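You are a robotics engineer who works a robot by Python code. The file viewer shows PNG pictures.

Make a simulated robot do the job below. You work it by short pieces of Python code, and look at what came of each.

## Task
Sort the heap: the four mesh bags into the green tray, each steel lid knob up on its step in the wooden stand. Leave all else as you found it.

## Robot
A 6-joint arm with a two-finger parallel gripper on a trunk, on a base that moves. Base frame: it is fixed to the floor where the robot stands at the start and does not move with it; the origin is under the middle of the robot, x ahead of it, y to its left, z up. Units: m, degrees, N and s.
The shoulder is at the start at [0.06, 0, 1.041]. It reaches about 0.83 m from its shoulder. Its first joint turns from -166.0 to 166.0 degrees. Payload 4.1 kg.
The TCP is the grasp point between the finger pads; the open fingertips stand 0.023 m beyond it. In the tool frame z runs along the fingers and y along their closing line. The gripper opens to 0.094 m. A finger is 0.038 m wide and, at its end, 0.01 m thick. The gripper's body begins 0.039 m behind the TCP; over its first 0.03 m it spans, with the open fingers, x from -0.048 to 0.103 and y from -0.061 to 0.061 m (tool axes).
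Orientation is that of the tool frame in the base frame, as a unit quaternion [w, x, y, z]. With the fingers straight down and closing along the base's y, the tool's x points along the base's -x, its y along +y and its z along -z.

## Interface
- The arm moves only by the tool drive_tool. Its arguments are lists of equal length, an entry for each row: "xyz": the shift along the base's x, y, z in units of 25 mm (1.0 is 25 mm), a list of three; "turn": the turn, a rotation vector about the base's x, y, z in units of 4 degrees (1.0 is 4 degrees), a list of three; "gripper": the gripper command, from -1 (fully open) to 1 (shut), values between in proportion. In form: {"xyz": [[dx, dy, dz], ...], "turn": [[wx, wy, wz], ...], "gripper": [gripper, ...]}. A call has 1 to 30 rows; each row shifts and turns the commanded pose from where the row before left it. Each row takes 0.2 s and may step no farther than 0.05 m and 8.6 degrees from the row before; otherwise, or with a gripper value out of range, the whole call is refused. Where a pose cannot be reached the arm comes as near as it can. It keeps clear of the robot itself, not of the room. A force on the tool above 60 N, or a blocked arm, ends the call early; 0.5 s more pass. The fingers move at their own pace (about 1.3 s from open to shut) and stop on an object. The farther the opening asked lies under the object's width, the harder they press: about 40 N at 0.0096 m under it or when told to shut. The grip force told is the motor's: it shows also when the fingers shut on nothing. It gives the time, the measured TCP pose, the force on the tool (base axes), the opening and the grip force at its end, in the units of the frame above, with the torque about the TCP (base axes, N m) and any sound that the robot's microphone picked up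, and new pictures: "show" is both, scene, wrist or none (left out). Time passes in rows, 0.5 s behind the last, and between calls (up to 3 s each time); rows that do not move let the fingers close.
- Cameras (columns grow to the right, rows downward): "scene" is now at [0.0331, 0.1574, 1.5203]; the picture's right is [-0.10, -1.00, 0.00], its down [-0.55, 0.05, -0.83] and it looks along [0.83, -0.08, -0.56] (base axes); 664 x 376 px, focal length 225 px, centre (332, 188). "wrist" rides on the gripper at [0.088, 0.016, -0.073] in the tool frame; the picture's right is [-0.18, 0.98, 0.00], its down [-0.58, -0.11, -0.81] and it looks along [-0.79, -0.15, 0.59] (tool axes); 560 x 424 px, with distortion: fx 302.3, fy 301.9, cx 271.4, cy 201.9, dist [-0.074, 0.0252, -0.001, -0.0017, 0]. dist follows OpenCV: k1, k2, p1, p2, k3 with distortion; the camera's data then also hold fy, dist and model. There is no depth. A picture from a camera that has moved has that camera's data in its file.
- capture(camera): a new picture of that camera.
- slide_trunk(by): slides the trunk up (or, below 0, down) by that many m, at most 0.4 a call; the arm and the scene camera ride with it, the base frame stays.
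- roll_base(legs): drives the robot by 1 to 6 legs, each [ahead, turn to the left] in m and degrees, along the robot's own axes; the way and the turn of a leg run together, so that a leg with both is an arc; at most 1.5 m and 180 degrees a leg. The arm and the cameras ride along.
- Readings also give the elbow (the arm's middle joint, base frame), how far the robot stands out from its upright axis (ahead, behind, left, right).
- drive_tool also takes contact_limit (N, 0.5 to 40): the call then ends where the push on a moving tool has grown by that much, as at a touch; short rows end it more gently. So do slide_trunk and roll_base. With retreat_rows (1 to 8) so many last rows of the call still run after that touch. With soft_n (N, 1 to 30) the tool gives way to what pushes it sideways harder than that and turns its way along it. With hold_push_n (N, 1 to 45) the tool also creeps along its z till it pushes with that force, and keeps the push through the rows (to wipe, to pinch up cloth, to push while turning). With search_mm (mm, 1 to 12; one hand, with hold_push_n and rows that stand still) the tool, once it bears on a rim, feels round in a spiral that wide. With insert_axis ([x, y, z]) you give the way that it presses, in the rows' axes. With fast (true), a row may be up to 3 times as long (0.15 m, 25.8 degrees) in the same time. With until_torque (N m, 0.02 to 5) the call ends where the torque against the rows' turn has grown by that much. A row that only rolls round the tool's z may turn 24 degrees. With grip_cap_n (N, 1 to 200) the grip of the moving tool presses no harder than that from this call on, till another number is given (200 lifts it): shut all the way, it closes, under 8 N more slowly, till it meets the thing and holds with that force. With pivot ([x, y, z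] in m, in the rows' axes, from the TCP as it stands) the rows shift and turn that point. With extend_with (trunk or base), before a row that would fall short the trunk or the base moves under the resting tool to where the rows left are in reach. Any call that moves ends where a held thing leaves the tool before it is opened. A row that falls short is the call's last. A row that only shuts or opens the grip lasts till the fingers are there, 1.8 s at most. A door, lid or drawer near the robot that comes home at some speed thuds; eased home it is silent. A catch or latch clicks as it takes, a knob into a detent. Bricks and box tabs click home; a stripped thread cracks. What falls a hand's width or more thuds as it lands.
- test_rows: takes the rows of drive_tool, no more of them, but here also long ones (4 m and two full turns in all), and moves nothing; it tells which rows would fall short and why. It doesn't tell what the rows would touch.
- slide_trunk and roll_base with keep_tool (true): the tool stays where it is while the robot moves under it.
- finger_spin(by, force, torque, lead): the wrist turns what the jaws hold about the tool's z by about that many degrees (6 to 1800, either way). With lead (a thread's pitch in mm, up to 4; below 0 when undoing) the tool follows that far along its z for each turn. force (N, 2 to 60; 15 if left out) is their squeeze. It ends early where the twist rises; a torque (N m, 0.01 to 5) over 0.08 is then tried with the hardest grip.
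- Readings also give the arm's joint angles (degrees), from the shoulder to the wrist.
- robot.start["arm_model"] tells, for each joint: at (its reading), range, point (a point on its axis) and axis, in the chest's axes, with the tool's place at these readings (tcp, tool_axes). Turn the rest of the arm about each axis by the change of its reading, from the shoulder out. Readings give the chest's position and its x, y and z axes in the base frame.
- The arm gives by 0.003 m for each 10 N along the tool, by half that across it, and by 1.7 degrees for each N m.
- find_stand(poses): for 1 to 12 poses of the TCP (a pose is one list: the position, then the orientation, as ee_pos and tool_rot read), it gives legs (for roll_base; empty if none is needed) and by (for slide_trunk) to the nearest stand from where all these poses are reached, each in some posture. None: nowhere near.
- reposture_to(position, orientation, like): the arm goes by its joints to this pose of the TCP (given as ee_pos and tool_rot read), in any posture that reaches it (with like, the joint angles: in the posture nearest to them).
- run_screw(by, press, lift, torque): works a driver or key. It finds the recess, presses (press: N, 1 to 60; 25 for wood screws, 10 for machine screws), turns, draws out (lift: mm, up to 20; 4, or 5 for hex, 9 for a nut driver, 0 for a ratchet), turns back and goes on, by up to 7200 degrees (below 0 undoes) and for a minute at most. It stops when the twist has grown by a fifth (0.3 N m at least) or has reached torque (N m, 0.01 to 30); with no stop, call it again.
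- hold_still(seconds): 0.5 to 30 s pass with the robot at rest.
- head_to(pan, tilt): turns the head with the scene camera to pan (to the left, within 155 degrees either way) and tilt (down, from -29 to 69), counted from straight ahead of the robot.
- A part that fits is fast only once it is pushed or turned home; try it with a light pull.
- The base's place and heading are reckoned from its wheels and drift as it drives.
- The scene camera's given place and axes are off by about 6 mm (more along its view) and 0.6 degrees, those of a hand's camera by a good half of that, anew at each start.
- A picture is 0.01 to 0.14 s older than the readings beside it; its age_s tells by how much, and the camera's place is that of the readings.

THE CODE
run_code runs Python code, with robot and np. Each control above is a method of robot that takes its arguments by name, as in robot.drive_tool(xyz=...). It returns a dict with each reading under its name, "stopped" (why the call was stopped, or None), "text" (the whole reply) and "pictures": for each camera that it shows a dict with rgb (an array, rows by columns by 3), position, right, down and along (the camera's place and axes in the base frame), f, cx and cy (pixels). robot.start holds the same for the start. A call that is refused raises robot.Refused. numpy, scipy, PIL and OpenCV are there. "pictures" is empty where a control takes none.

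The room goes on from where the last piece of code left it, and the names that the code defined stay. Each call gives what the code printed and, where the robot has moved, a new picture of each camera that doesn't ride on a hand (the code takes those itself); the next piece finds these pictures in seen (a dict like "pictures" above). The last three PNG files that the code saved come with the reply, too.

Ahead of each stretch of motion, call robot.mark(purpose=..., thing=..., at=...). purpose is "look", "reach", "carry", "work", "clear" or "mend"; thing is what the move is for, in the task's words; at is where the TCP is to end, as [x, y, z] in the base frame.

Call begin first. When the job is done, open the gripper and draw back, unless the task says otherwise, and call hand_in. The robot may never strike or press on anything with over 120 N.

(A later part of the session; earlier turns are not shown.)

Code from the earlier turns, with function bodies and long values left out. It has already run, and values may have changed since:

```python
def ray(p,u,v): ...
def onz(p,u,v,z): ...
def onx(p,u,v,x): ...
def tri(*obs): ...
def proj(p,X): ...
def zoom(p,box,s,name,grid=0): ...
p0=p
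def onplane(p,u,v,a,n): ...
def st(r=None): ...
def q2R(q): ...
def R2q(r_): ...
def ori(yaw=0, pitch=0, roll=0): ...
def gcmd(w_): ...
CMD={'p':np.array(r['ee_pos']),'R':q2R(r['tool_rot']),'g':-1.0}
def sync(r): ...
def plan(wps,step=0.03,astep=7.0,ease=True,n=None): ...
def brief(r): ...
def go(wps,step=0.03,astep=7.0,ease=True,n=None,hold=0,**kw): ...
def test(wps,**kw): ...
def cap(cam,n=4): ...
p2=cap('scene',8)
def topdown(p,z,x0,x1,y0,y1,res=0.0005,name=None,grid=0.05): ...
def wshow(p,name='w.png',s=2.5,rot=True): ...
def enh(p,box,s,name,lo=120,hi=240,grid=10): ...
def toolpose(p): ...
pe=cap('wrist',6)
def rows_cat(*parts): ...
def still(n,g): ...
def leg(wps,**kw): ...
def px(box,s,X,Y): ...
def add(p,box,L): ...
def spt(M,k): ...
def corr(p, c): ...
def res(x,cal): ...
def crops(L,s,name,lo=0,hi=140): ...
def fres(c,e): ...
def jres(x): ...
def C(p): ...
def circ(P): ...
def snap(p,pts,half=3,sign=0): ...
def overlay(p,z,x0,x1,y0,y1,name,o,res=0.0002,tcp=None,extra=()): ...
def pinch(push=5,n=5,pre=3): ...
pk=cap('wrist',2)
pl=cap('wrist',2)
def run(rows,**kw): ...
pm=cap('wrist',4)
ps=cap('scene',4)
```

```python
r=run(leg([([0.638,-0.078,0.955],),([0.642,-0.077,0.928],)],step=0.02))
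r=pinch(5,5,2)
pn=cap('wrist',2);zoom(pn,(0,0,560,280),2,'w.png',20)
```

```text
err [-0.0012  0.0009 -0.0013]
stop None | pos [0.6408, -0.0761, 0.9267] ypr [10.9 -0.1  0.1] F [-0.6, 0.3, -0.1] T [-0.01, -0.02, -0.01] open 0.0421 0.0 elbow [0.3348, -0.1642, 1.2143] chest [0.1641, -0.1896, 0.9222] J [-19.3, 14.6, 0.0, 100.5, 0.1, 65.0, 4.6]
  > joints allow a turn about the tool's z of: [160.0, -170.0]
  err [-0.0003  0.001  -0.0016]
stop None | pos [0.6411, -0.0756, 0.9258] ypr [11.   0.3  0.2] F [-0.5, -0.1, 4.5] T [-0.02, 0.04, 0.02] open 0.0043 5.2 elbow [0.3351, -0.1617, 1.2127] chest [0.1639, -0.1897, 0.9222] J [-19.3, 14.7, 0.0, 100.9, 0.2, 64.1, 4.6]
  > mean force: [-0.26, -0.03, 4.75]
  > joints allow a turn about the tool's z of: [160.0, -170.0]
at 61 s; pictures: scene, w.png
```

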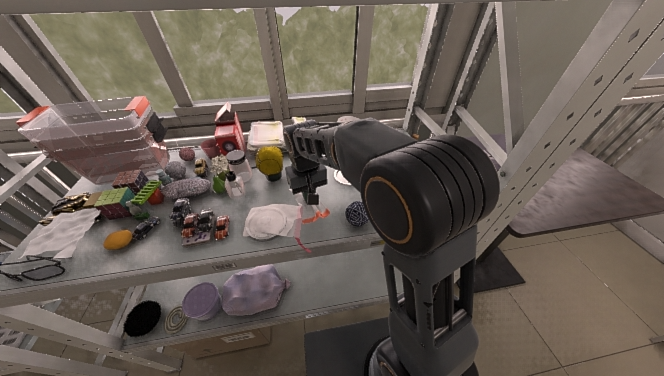

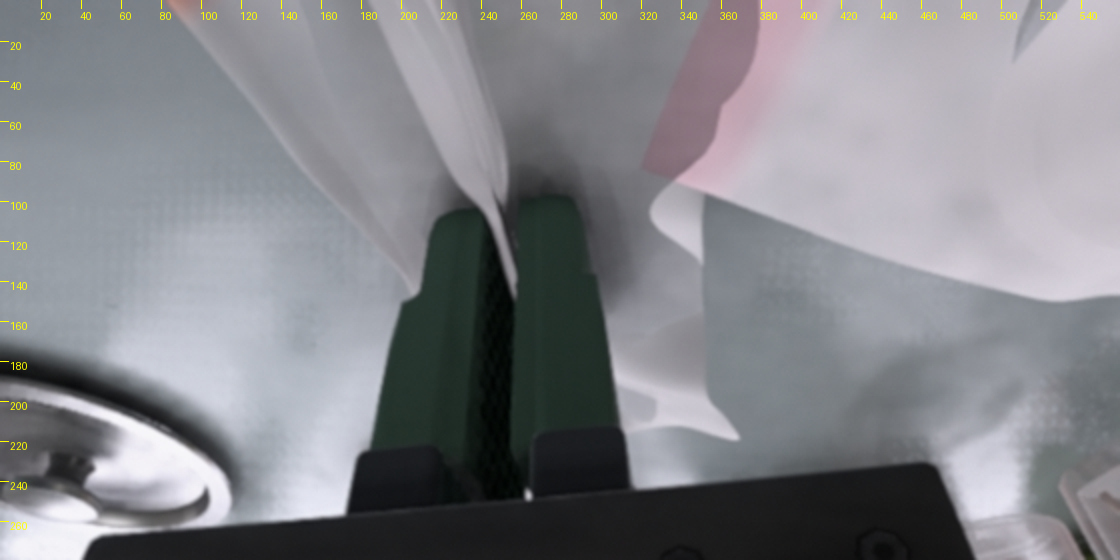

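```python
robot.mark(purpose="carry",thing="mesh bag (orange) to the green tray",at=[0.57,-0.412,0.955])
r=run(leg([([0.638,-0.092,0.965],),([0.625,-0.13,1.03],ori(7)),([0.61,-0.19,1.06],ori(3))],step=0.025))
po=cap('wrist',2);zoom(po,(0,0,560,280),2,'w.png',20)
ps=cap('scene',4);zoom(ps,(220,110,400,260),7,'a.png',10)
```

```text
err [-0.0003 -0.0024  0.    ]
stop None | pos [0.6097, -0.1924, 1.06] ypr [ 3.3 -0.2 -0.5] F [0.3, -0.2, -0.1] T [0.03, 0.02, 0.02] open 0.0026 39.8 elbow [0.2724, -0.1952, 1.231] chest [0.1641, -0.1896, 0.9222] J [-4.0, 2.2, 0.0, 93.2, -0.4, 84.8, -2.8]
  > joints allow a turn about the tool's z of: [170.0, -170.0]
at 64 s; pictures: scene, w.png, a.png
```

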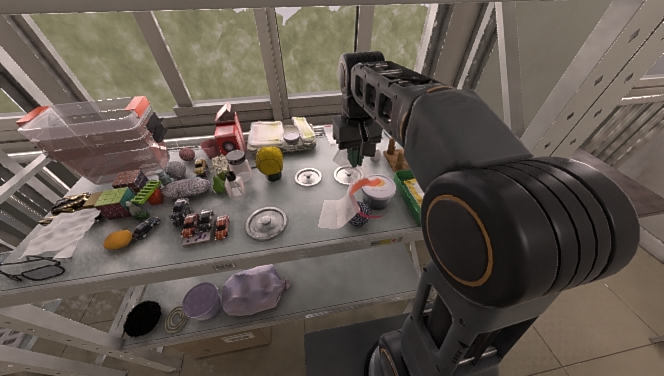

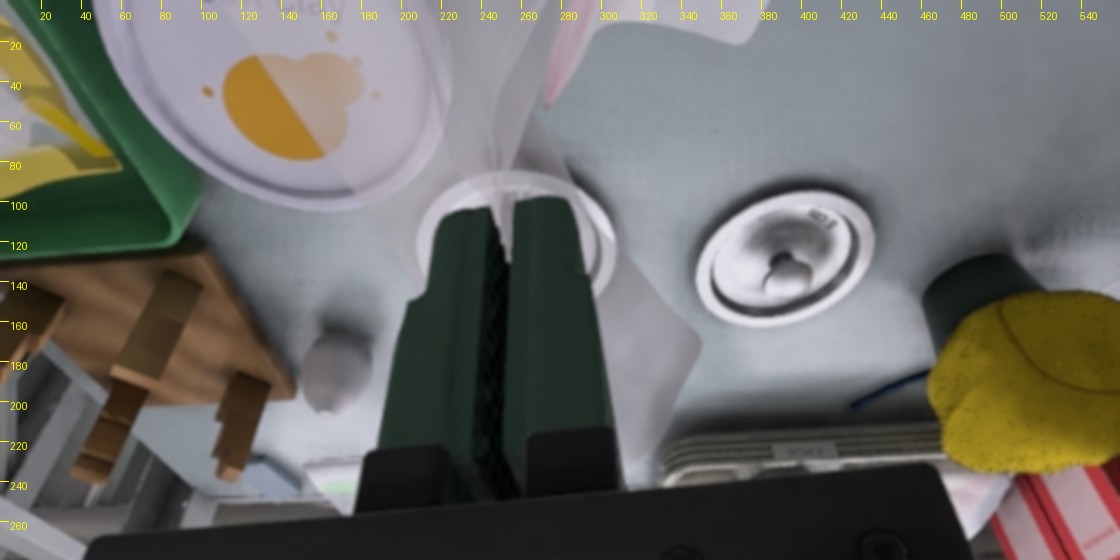

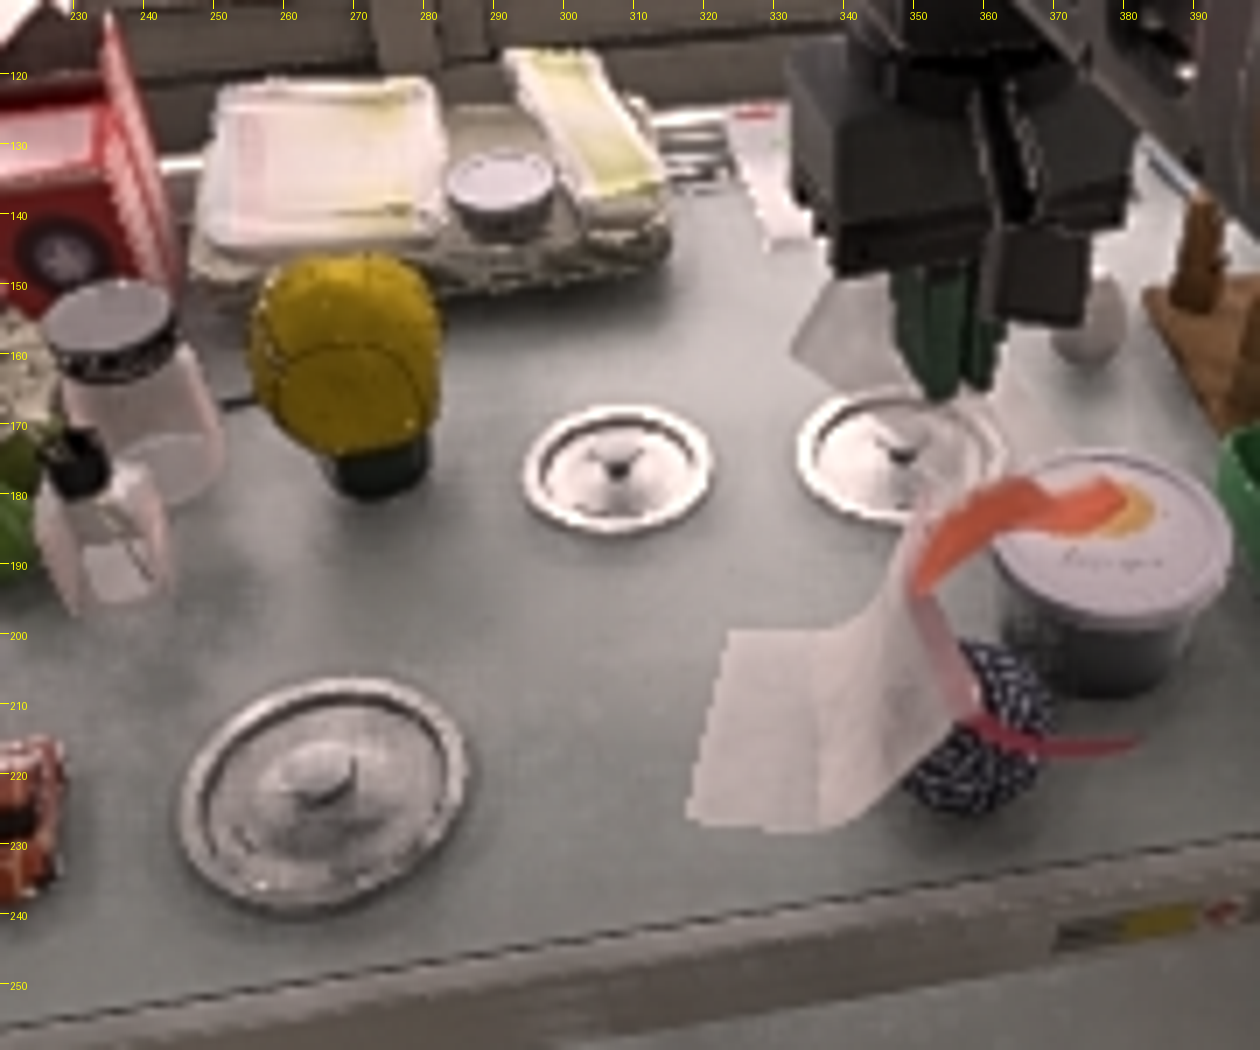

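```python
po=cap('wrist',8);ps=cap('scene',12)
enh(po,(170,0,400,130),6,'w.png',110,230,10)
enh(ps,(305,150,400,240),12,'a.png',30,230,10)
zoom(p2,(305,150,400,240),8,'b.png',10)
print('pink far corner',tri((C(po),370,21),(ps,323,199.5)))
for uv in [(317,226),(336,228),(323,199.5),(337,199)]: print(onz(ps,*uv,0.903))
for uv in [(352,182),(350,190),(349,195)]: print(uv,tri((C(po),273,51),(ps,*uv)))
```

```text
pink far corner (array([ 0.6358, -0.1174,  0.8892]), [0.0004, 0.0004])
[ 0.5368 -0.0814  0.903 ]
[ 0.5193 -0.1275  0.903 ]
[ 0.6231 -0.1154  0.903 ]
[ 0.6156 -0.155   0.903 ]
(352, 182) (array([ 0.6066, -0.1898,  0.9724]), [0.0029, 0.0029])
(350, 190) (array([ 0.6358, -0.195 ,  0.9129]), [0.0046, 0.0046])
(349, 195) (array([ 0.6565, -0.199 ,  0.87  ]), [0.0062, 0.0062])
at 64 s; pictures: w.png, a.png, b.png
```

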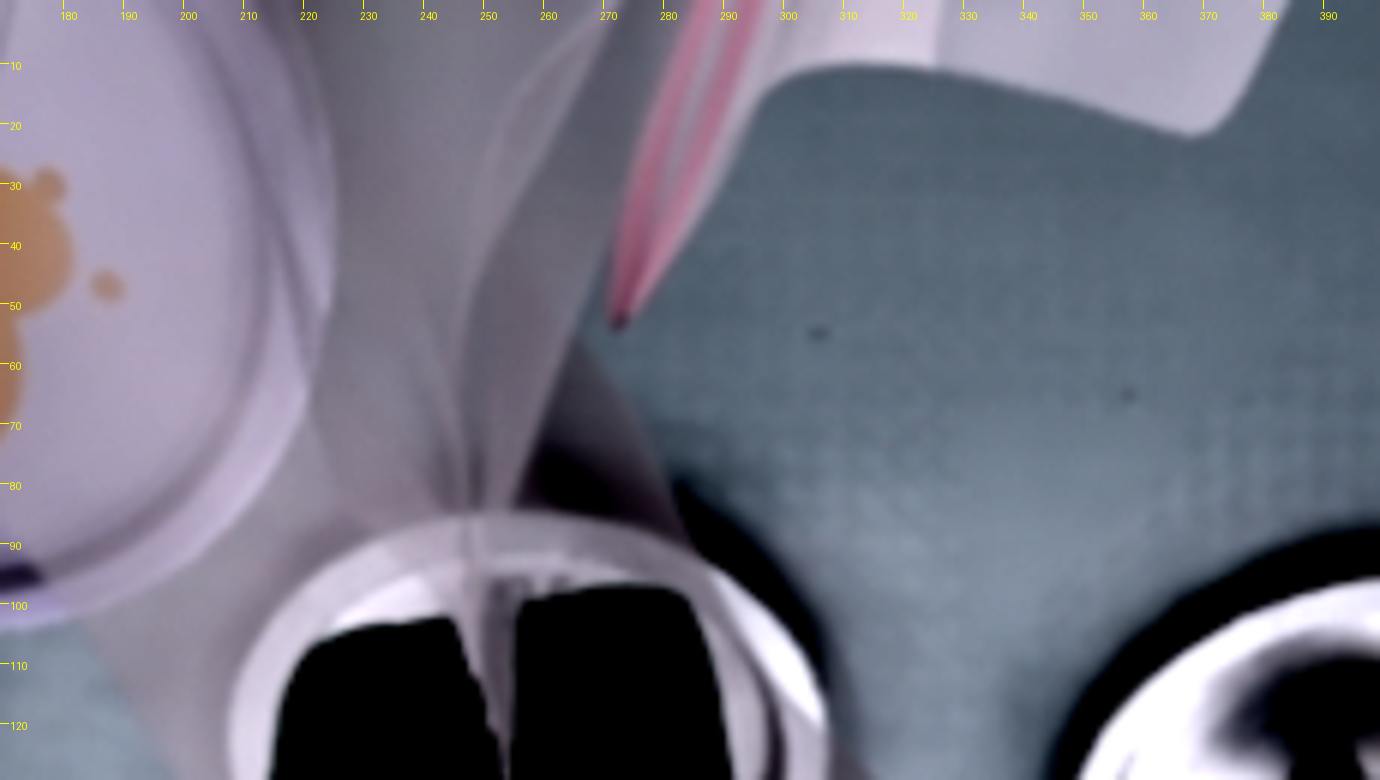

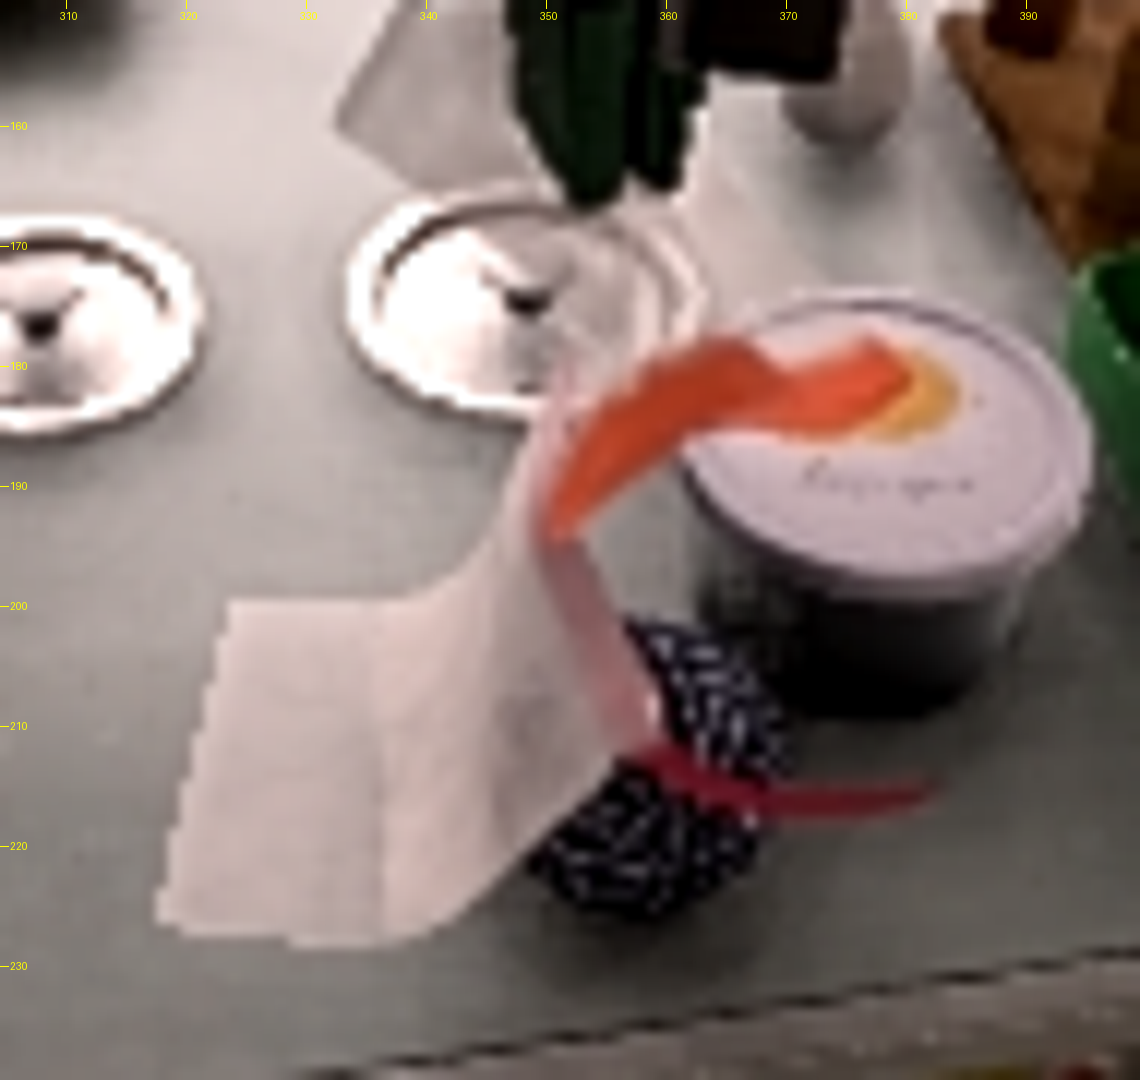

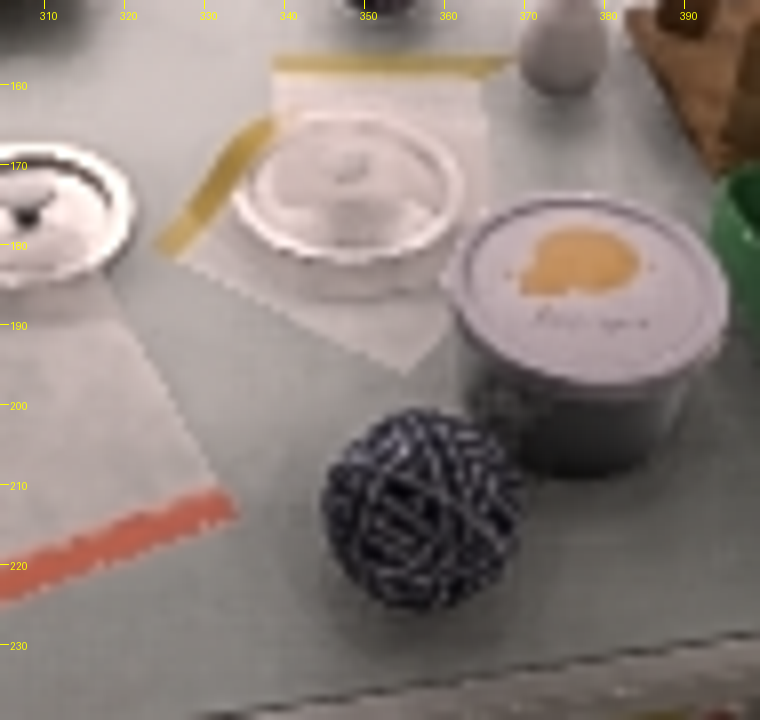

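```python
e1=onz(p2,230,255.5,0.901);e2=onz(p2,400,229,0.901);print('seam',e1,e2)
e1=onz(p2,120,279,0.901);e2=onz(p2,400,233,0.901);print('edge',e1,e2)
dx=(e2-e1)/np.linalg.norm(e2-e1);nf=np.array([-dx[1],dx[0],0])
for uv in [(10,13),(200,8.5),(400,3)]: print('beam',onplane(p2,*uv,e1,nf))
side=np.array([0.46,-0.497,0.9])
for off in (0,-0.015):
  for p,uv in [(p0,(528,140)),(p0,(533,180)),(p0,(538,205)),(p0,(511,20)),(p2,(497,5)),(p2,(502,70)),(p2,(416,110)),(p2,(452,146))]:
    print(off,uv,onplane(p,*uv,side+[0,off,0],dx))
zoom(p0,(430,0,664,300),4,'a.png',20);zoom(p2,(400,0,664,260),4,'b.png',20)
```

```text
seam [0.5039 0.131  0.901 ] [ 0.4792 -0.2866  0.901 ]
edge [0.5018 0.3574 0.901 ] [ 0.4681 -0.2813  0.901 ]
beam [0.4918 0.1683 1.3529]
beam [0.4839 0.0175 1.3527]
beam [ 0.4735 -0.1788  1.3532]
0 (528, 140) [ 0.6296 -0.5059  1.2585]
0 (533, 180) [ 0.5498 -0.5017  1.1632]
0 (538, 205) [ 0.4969 -0.4989  1.1091]
0 (511, 20) [ 0.8985 -0.5201  1.5689]
0 (497, 5) [ 0.6954 -0.5094  1.321 ]
0 (502, 70) [ 0.6074 -0.5048  1.2238]
0 (416, 110) [ 0.883  -0.5193  1.0037]
0 (452, 146) [ 0.6481 -0.5069  1.0063]
-0.015 (528, 140) [ 0.6437 -0.5217  1.2523]
-0.015 (533, 180) [ 0.5621 -0.5174  1.1547]
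-0.015 (538, 205) [ 0.5079 -0.5145  1.0994]
-0.015 (511, 20) [ 0.919  -0.5362  1.57  ]
-0.015 (497, 5) [ 0.7123 -0.5253  1.3189]
-0.015 (502, 70) [ 0.6213 -0.5205  1.2184]
-0.015 (416, 110) [ 0.9062 -0.5355  0.9908]
-0.015 (452, 146) [ 0.6633 -0.5227  0.9935]
at 64 s; pictures: a.png, b.png
```

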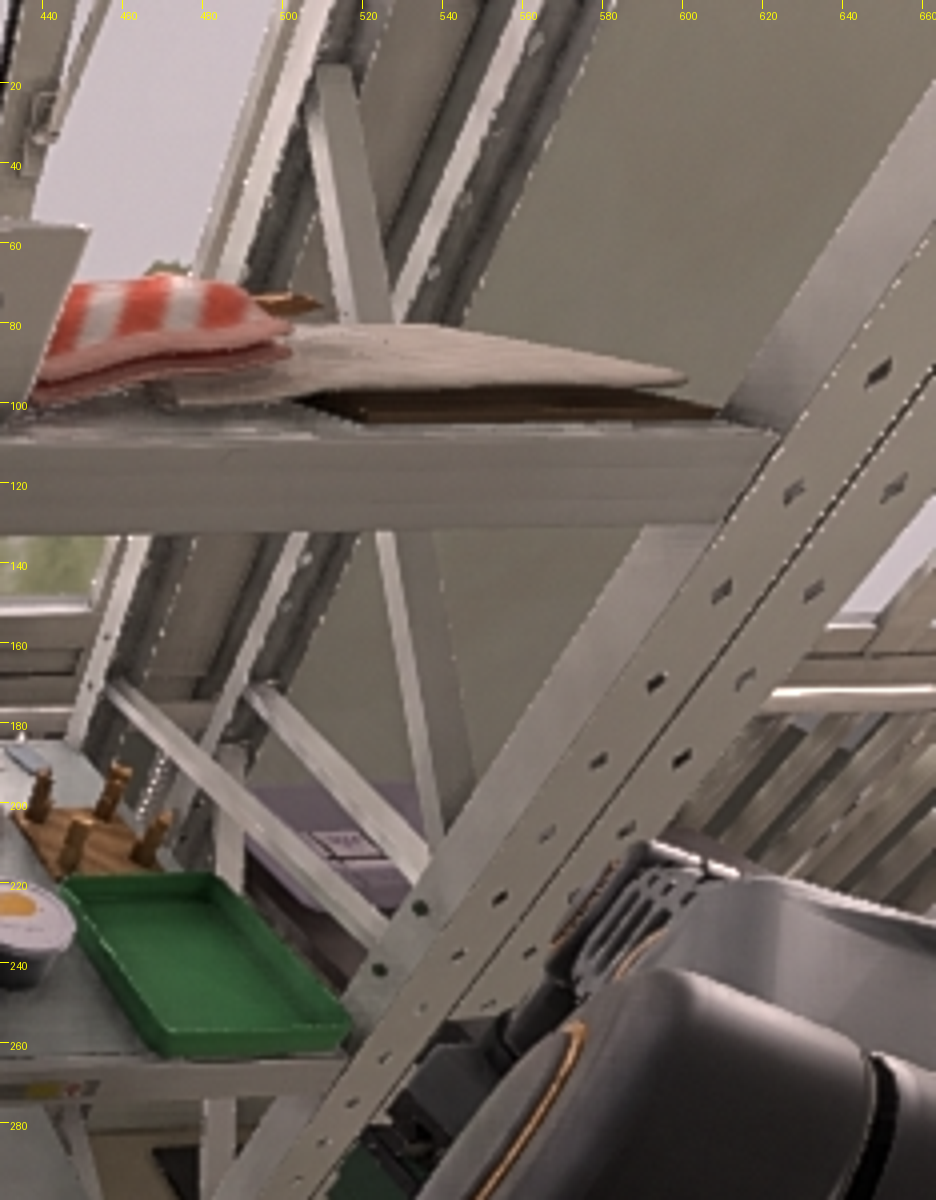

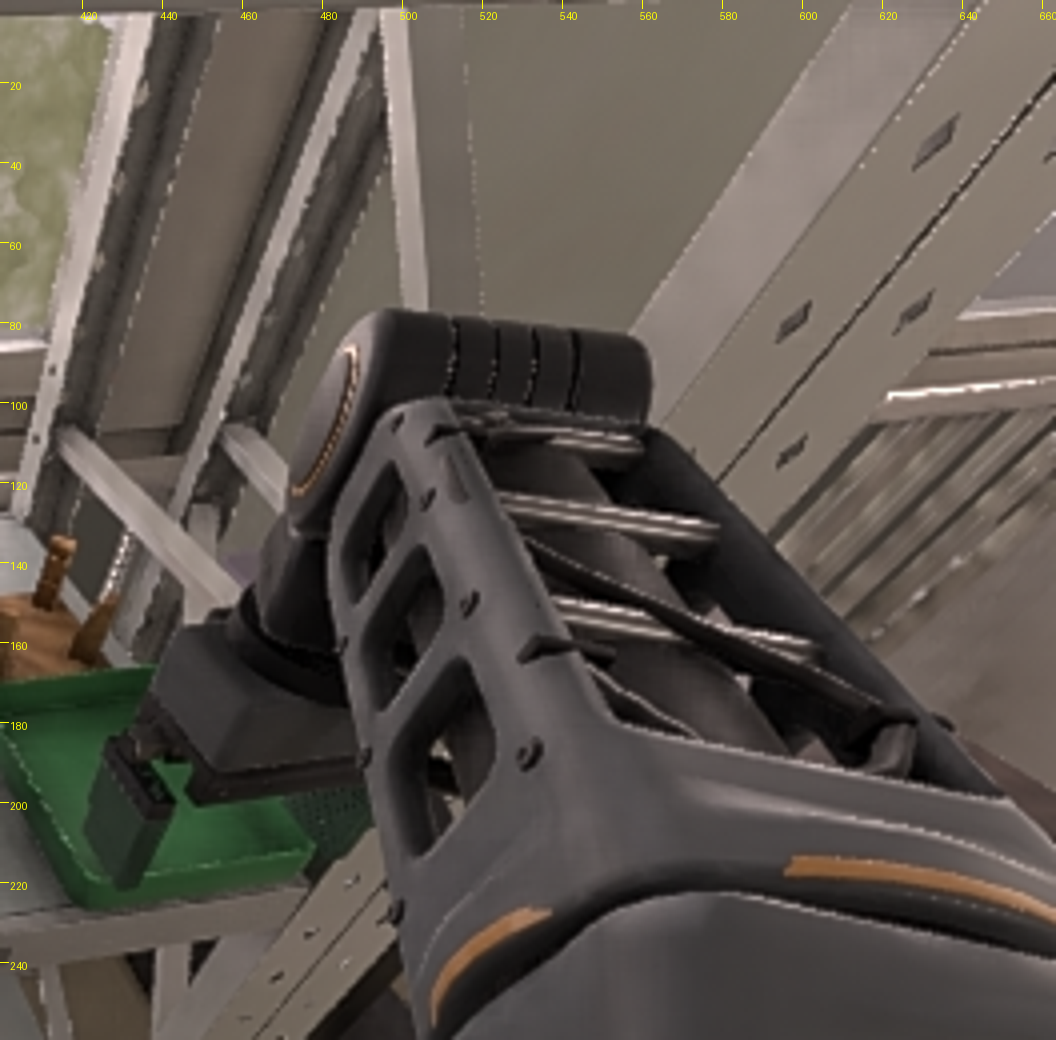

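```python
o,d=ray(p2,526,78.5);W=np.array([0.4166,-0.3248,1.2435]);print('wrist radius',np.linalg.norm(np.cross(W-o,d)))
r=run(leg([([0.645,-0.185,1.095],),([0.685,-0.215,1.11],ori(6)),([0.69,-0.31,1.11],ori(12))],step=0.02))
pq=cap('wrist',2);zoom(pq,(0,0,560,280),2,'w.png',20)
ps=cap('scene',6);zoom(ps,(290,90,470,250),7,'a.png',10)
```

```text
wrist radius 0.041624329342524316
  err [ 0.0011 -0.0002 -0.0012]
stop None | pos [0.6911, -0.3102, 1.1088] ypr [12.2 -0.3 -0.3] F [-0.6, 0.1, 0.4] T [-0.01, -0.02, -0.04] open 0.0026 39.3 elbow [0.3742, -0.2288, 1.1958] chest [0.1641, -0.1896, 0.9222] J [10.2, 23.0, 0.0, 57.5, -0.4, 99.7, -26.1]
  > joints allow a turn about the tool's z of: [190.0, -140.0]
at 67 s; pictures: scene, w.png, a.png
```

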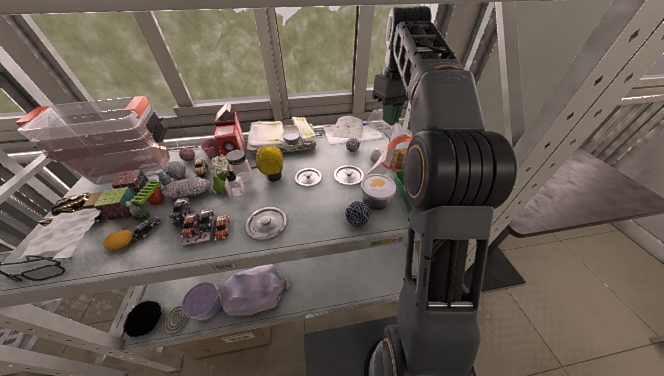

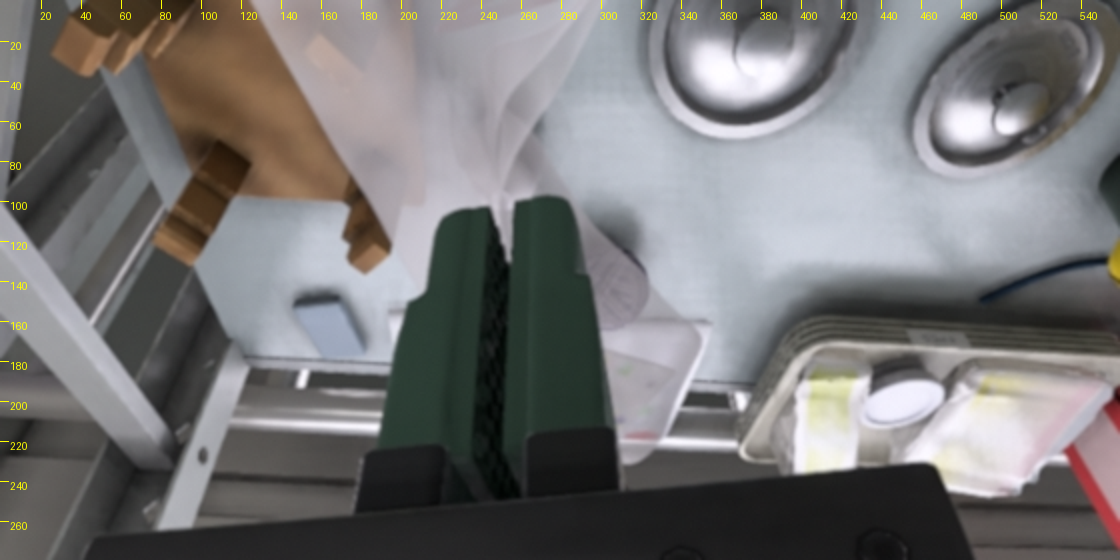

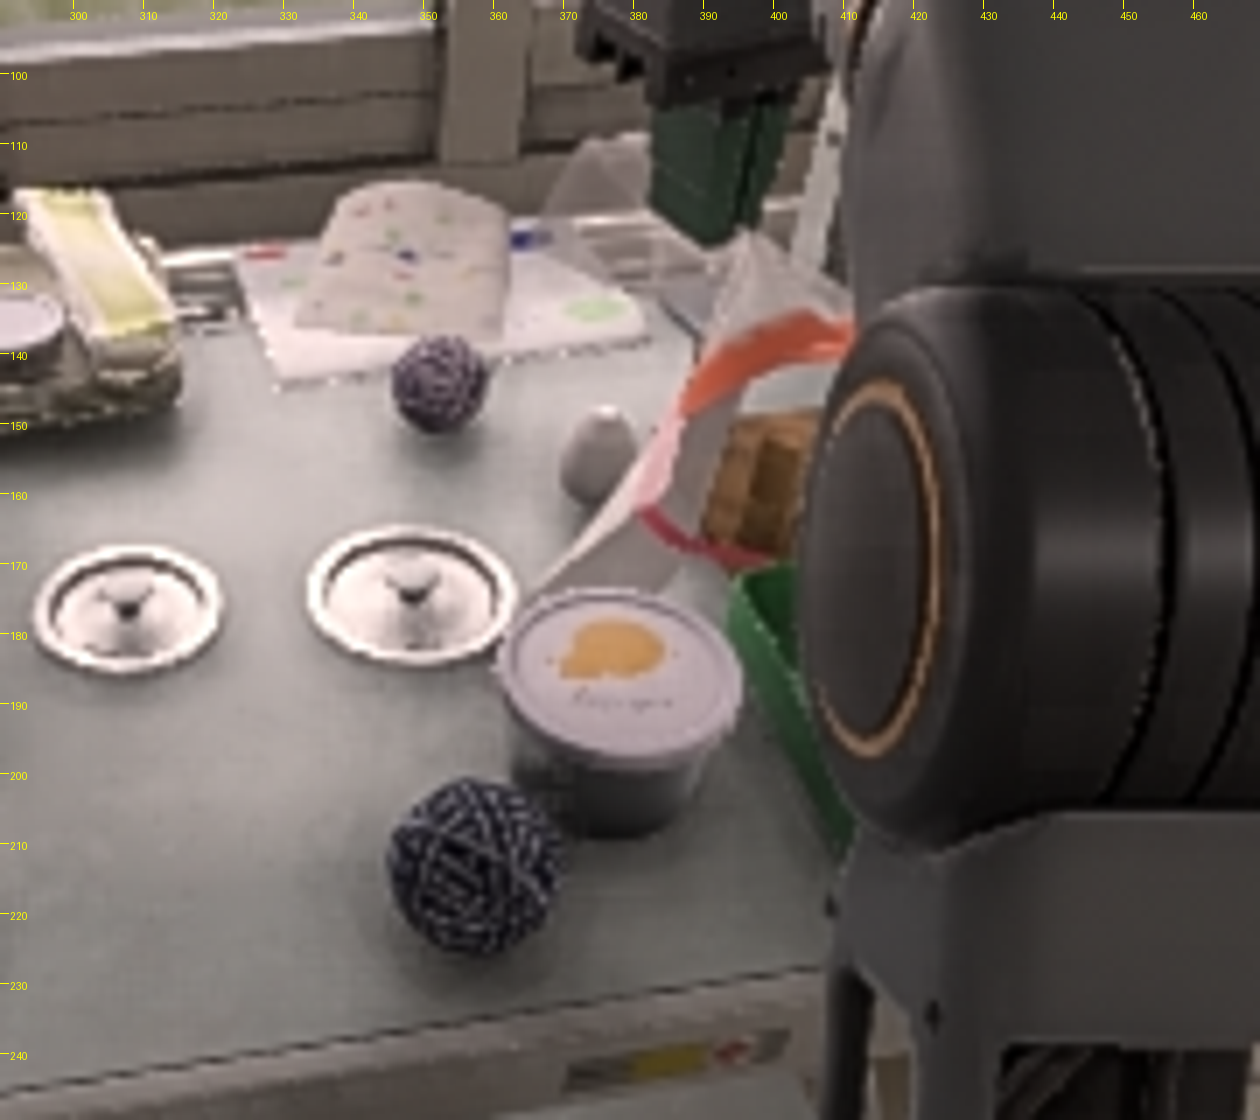

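```python
r=run(leg([([0.675,-0.375,1.112],ori(15)),([0.635,-0.425,1.112],ori(15))],step=0.018))
pq=cap('wrist',2);zoom(pq,(0,0,560,280),2,'w.png',20)
ps=cap('scene',6);zoom(ps,(320,90,500,250),7,'a.png',10)
```

```text
err [0.0008 0.0002 0.0002]
stop None | pos [0.6358, -0.4248, 1.1122] ypr [15.2 -0.4 -0.4] F [0.1, 0.6, 0.2] T [0.0, -0.02, -0.01] open 0.0026 40.2 elbow [0.3516, -0.2654, 1.198] chest [0.1642, -0.1896, 0.9222] J [25.5, 20.9, 0.0, 60.1, -0.5, 99.0, -44.3]
  > joints allow a turn about the tool's z of: [210.0, -120.0]
at 70 s; pictures: scene, w.png, a.png
```

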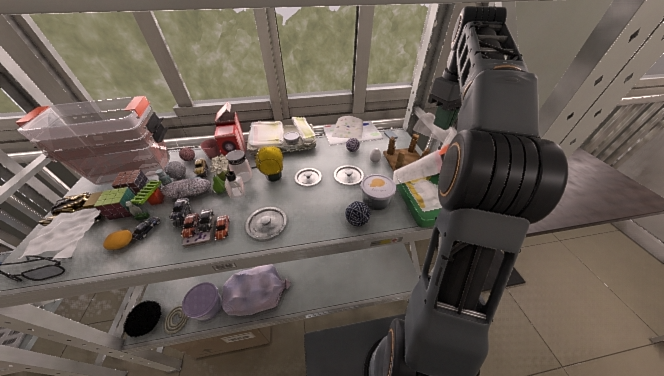

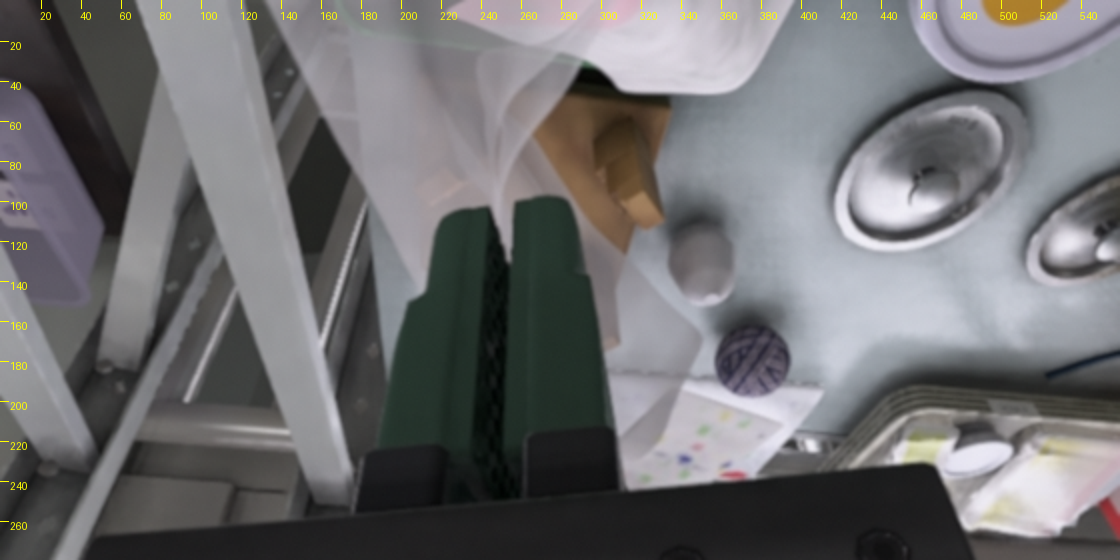

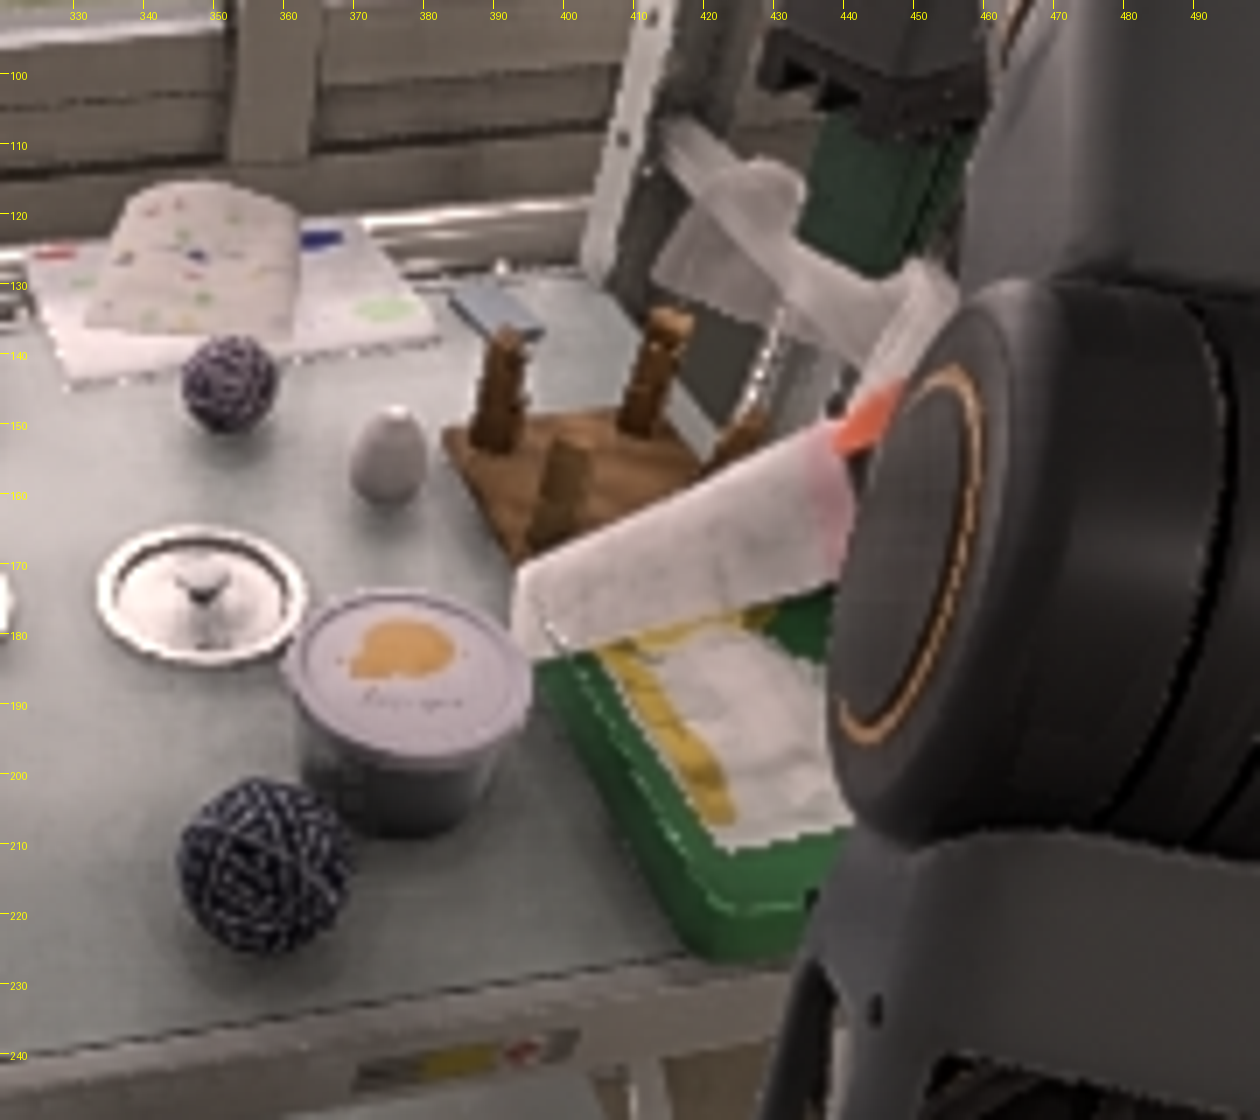

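```python
pq=cap('wrist',6)
enh(pq,(0,0,220,280),4,'w.png',30,200,10)
enh(pe,(0,130,200,290),5,'b.png',30,200,10)
print('pink far corner',tri((C(pq),368,44),(ps,393,171)))
for z in (0.935,): print([onz(ps,*uv,z) for uv in [(393,171),(392,183),(396,184)]])
for uv in [(438,150),(439,171)]:
    print(uv,[onz(ps,*uv,z) for z in (1.0,1.03,1.06)])
```

```text
pink far corner (array([ 0.6609, -0.341 ,  0.9355]), [0.0019, 0.0019])
[array([ 0.659 , -0.3416,  0.935 ]), array([ 0.6108, -0.3166,  0.935 ]), array([ 0.6043, -0.326 ,  0.935 ])]
(438, 150) [array([ 0.6476, -0.4633,  1.    ]), array([ 0.6123, -0.4301,  1.03  ]), array([ 0.577 , -0.3969,  1.06  ])]
(439, 171) [array([ 0.564 , -0.4141,  1.    ]), array([ 0.5353, -0.3847,  1.03  ]), array([ 0.5065, -0.3554,  1.06  ])]
at 70 s; pictures: w.png, b.png
```

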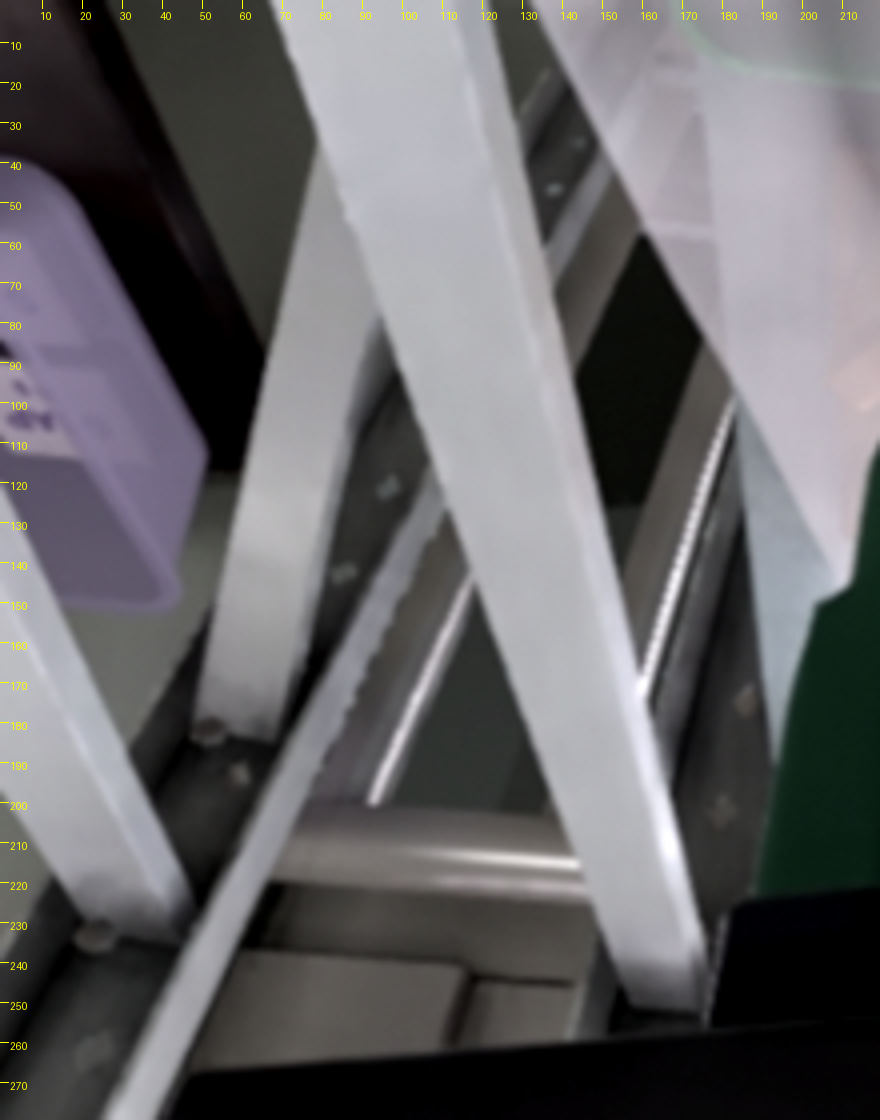

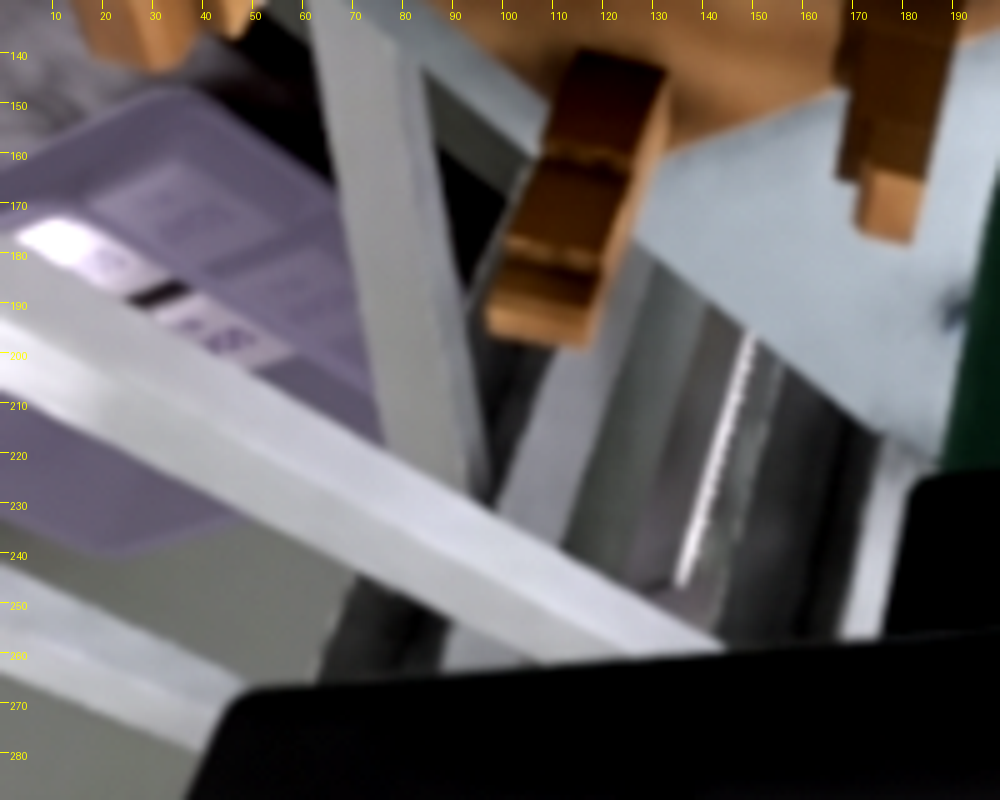

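```python
def line2(pA,a1,a2,pB,b1,b2):
    o,d1=ray(pA,*a1);_,d2=ray(pA,*a2);n=np.cross(d1,d2)
    return [onplane(pB,*b,o,n) for b in (b1,b2)]
print('inner top',line2(C(pq),(111,0),(169,235),C(pe),(0,192),(128,261)))
print('inner bottom',line2(C(pq),(121.5,0),(175,235),C(pe),(10,174),(144,259)))
print('outer top',line2(C(pq),(68,0),(156,248),C(pe),(0,207),(108,262)))
```

```text
inner top [array([ 0.7174, -0.5198,  0.9913]), array([ 0.8686, -0.5301,  0.9907])]
inner bottom [array([ 0.7167, -0.5214,  0.9707]), array([ 0.8897, -0.5283,  0.9794])]
outer top [array([ 0.7297, -0.5444,  0.9918]), array([ 0.8571, -0.5516,  0.9925])]
at 70 s; pictures: none, as the robot has not moved
```

```python
wp=[([0.605,-0.445,1.118],ori(10,0,-20))]
test(wp,step=0.015,astep=5)
r=run(leg(wp,step=0.015,astep=5))
pq2=cap('wrist',2);zoom(pq2,(0,0,560,280),2,'w.png',20)
ps=cap('scene',6);zoom(ps,(340,90,520,250),7,'a.png',10)
```

```text
6 rows: every row is in reach
  err [-0.0004  0.0025 -0.001 ]
stop None | pos [0.6046, -0.4425, 1.117] ypr [  9.9  -0.5 -20.1] F [-0.2, 0.4, 0.1] T [0.01, 0.04, -0.01] open 0.0025 40.3 elbow [0.2967, -0.231, 1.2272] chest [0.1642, -0.1896, 0.9222] J [23.4, 8.9, 0.0, 77.1, -16.4, 82.2, -36.4]
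  > joints allow a turn about the tool's z of: [200.0, -130.0]
at 72 s; pictures: scene, w.png, a.png
```

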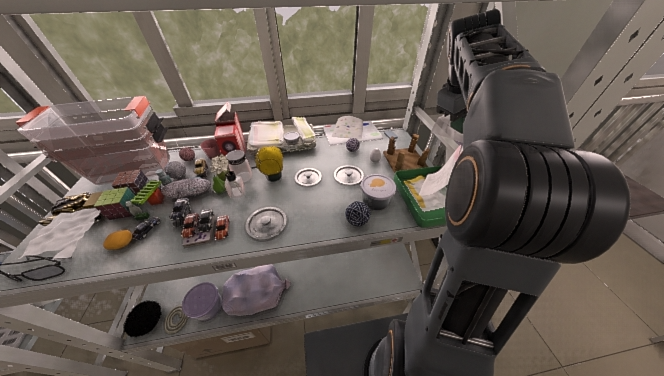

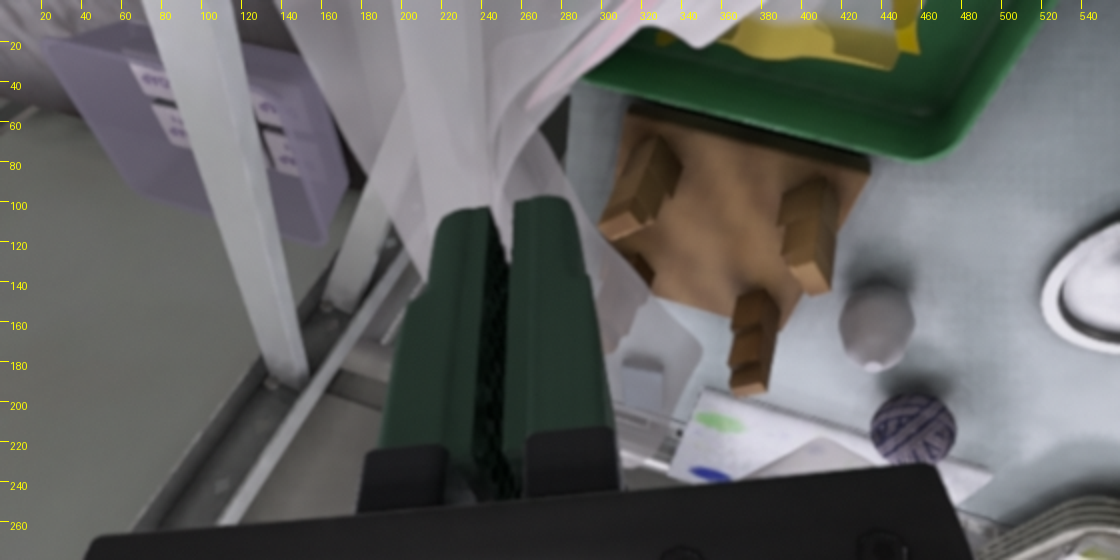

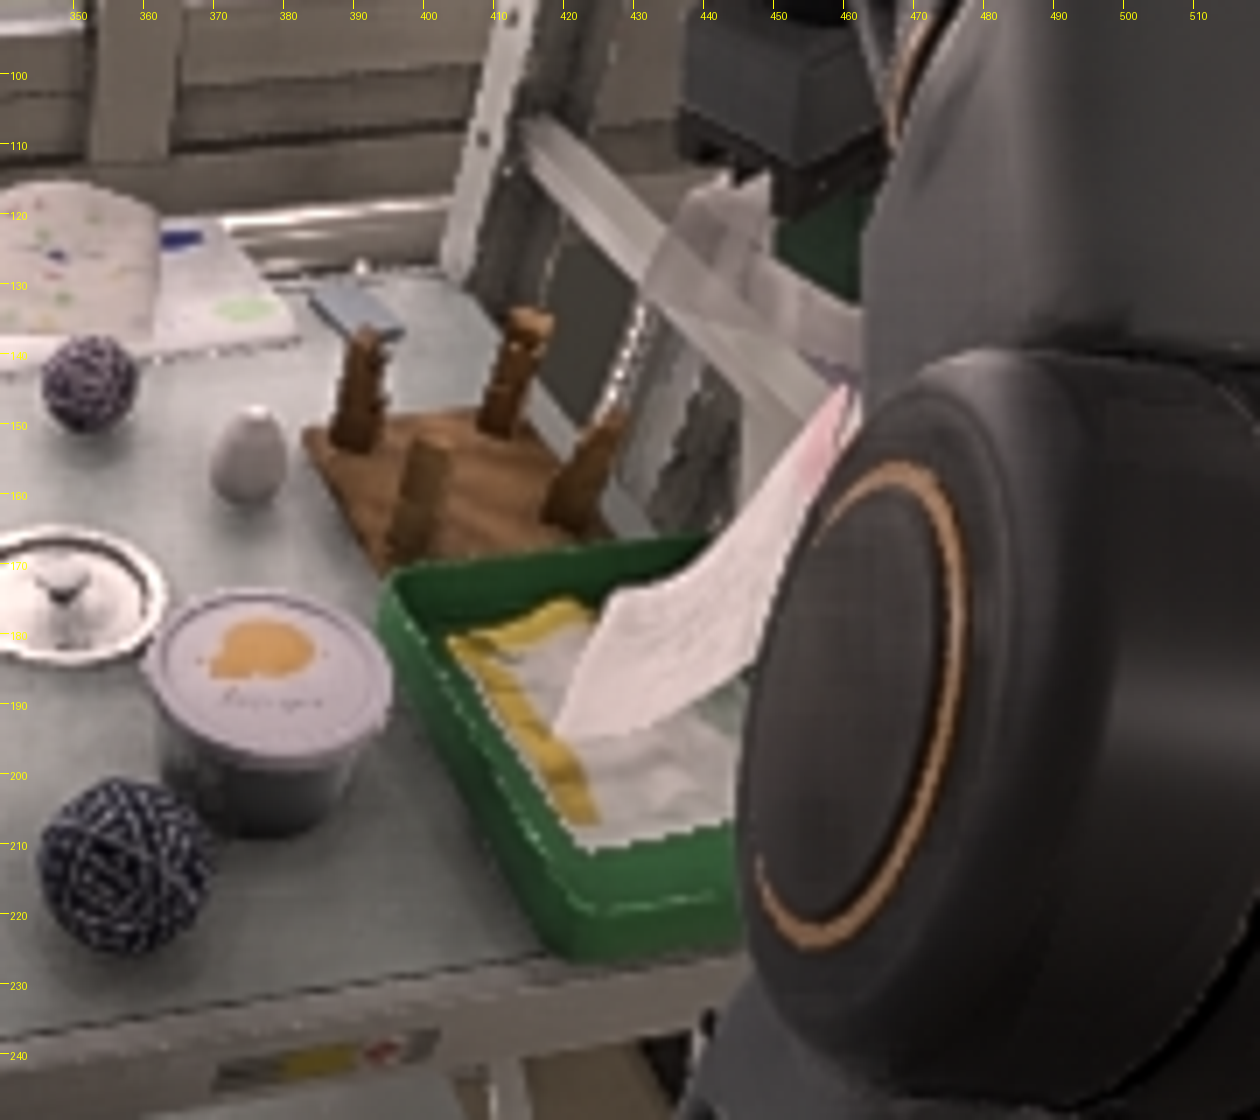

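```python
r=run(leg([([0.60,-0.43,1.06],ori(5,0,-10)),([0.592,-0.415,1.005],ori(0,0,0))],step=0.018,astep=5))
pq3=cap('wrist',2);zoom(pq3,(0,0,560,280),2,'w.png',20)
ps=cap('scene',6);zoom(ps,(340,110,520,250),7,'a.png',10)
```

```text
err [ 0.0012 -0.0009  0.0002]
stop None | pos [0.5932, -0.4159, 1.0052] ypr [ 0.3 -0.3 -0.1] F [0.6, -0.1, 0.5] T [-0.01, -0.01, 0.02] open 0.0025 40.1 elbow [0.3031, -0.2423, 1.2196] chest [0.1641, -0.1896, 0.9222] J [27.3, 11.1, 0.0, 91.7, -0.4, 77.4, -31.1]
  > joints allow a turn about the tool's z of: [200.0, -140.0]
at 74 s; pictures: scene, w.png, a.png
```

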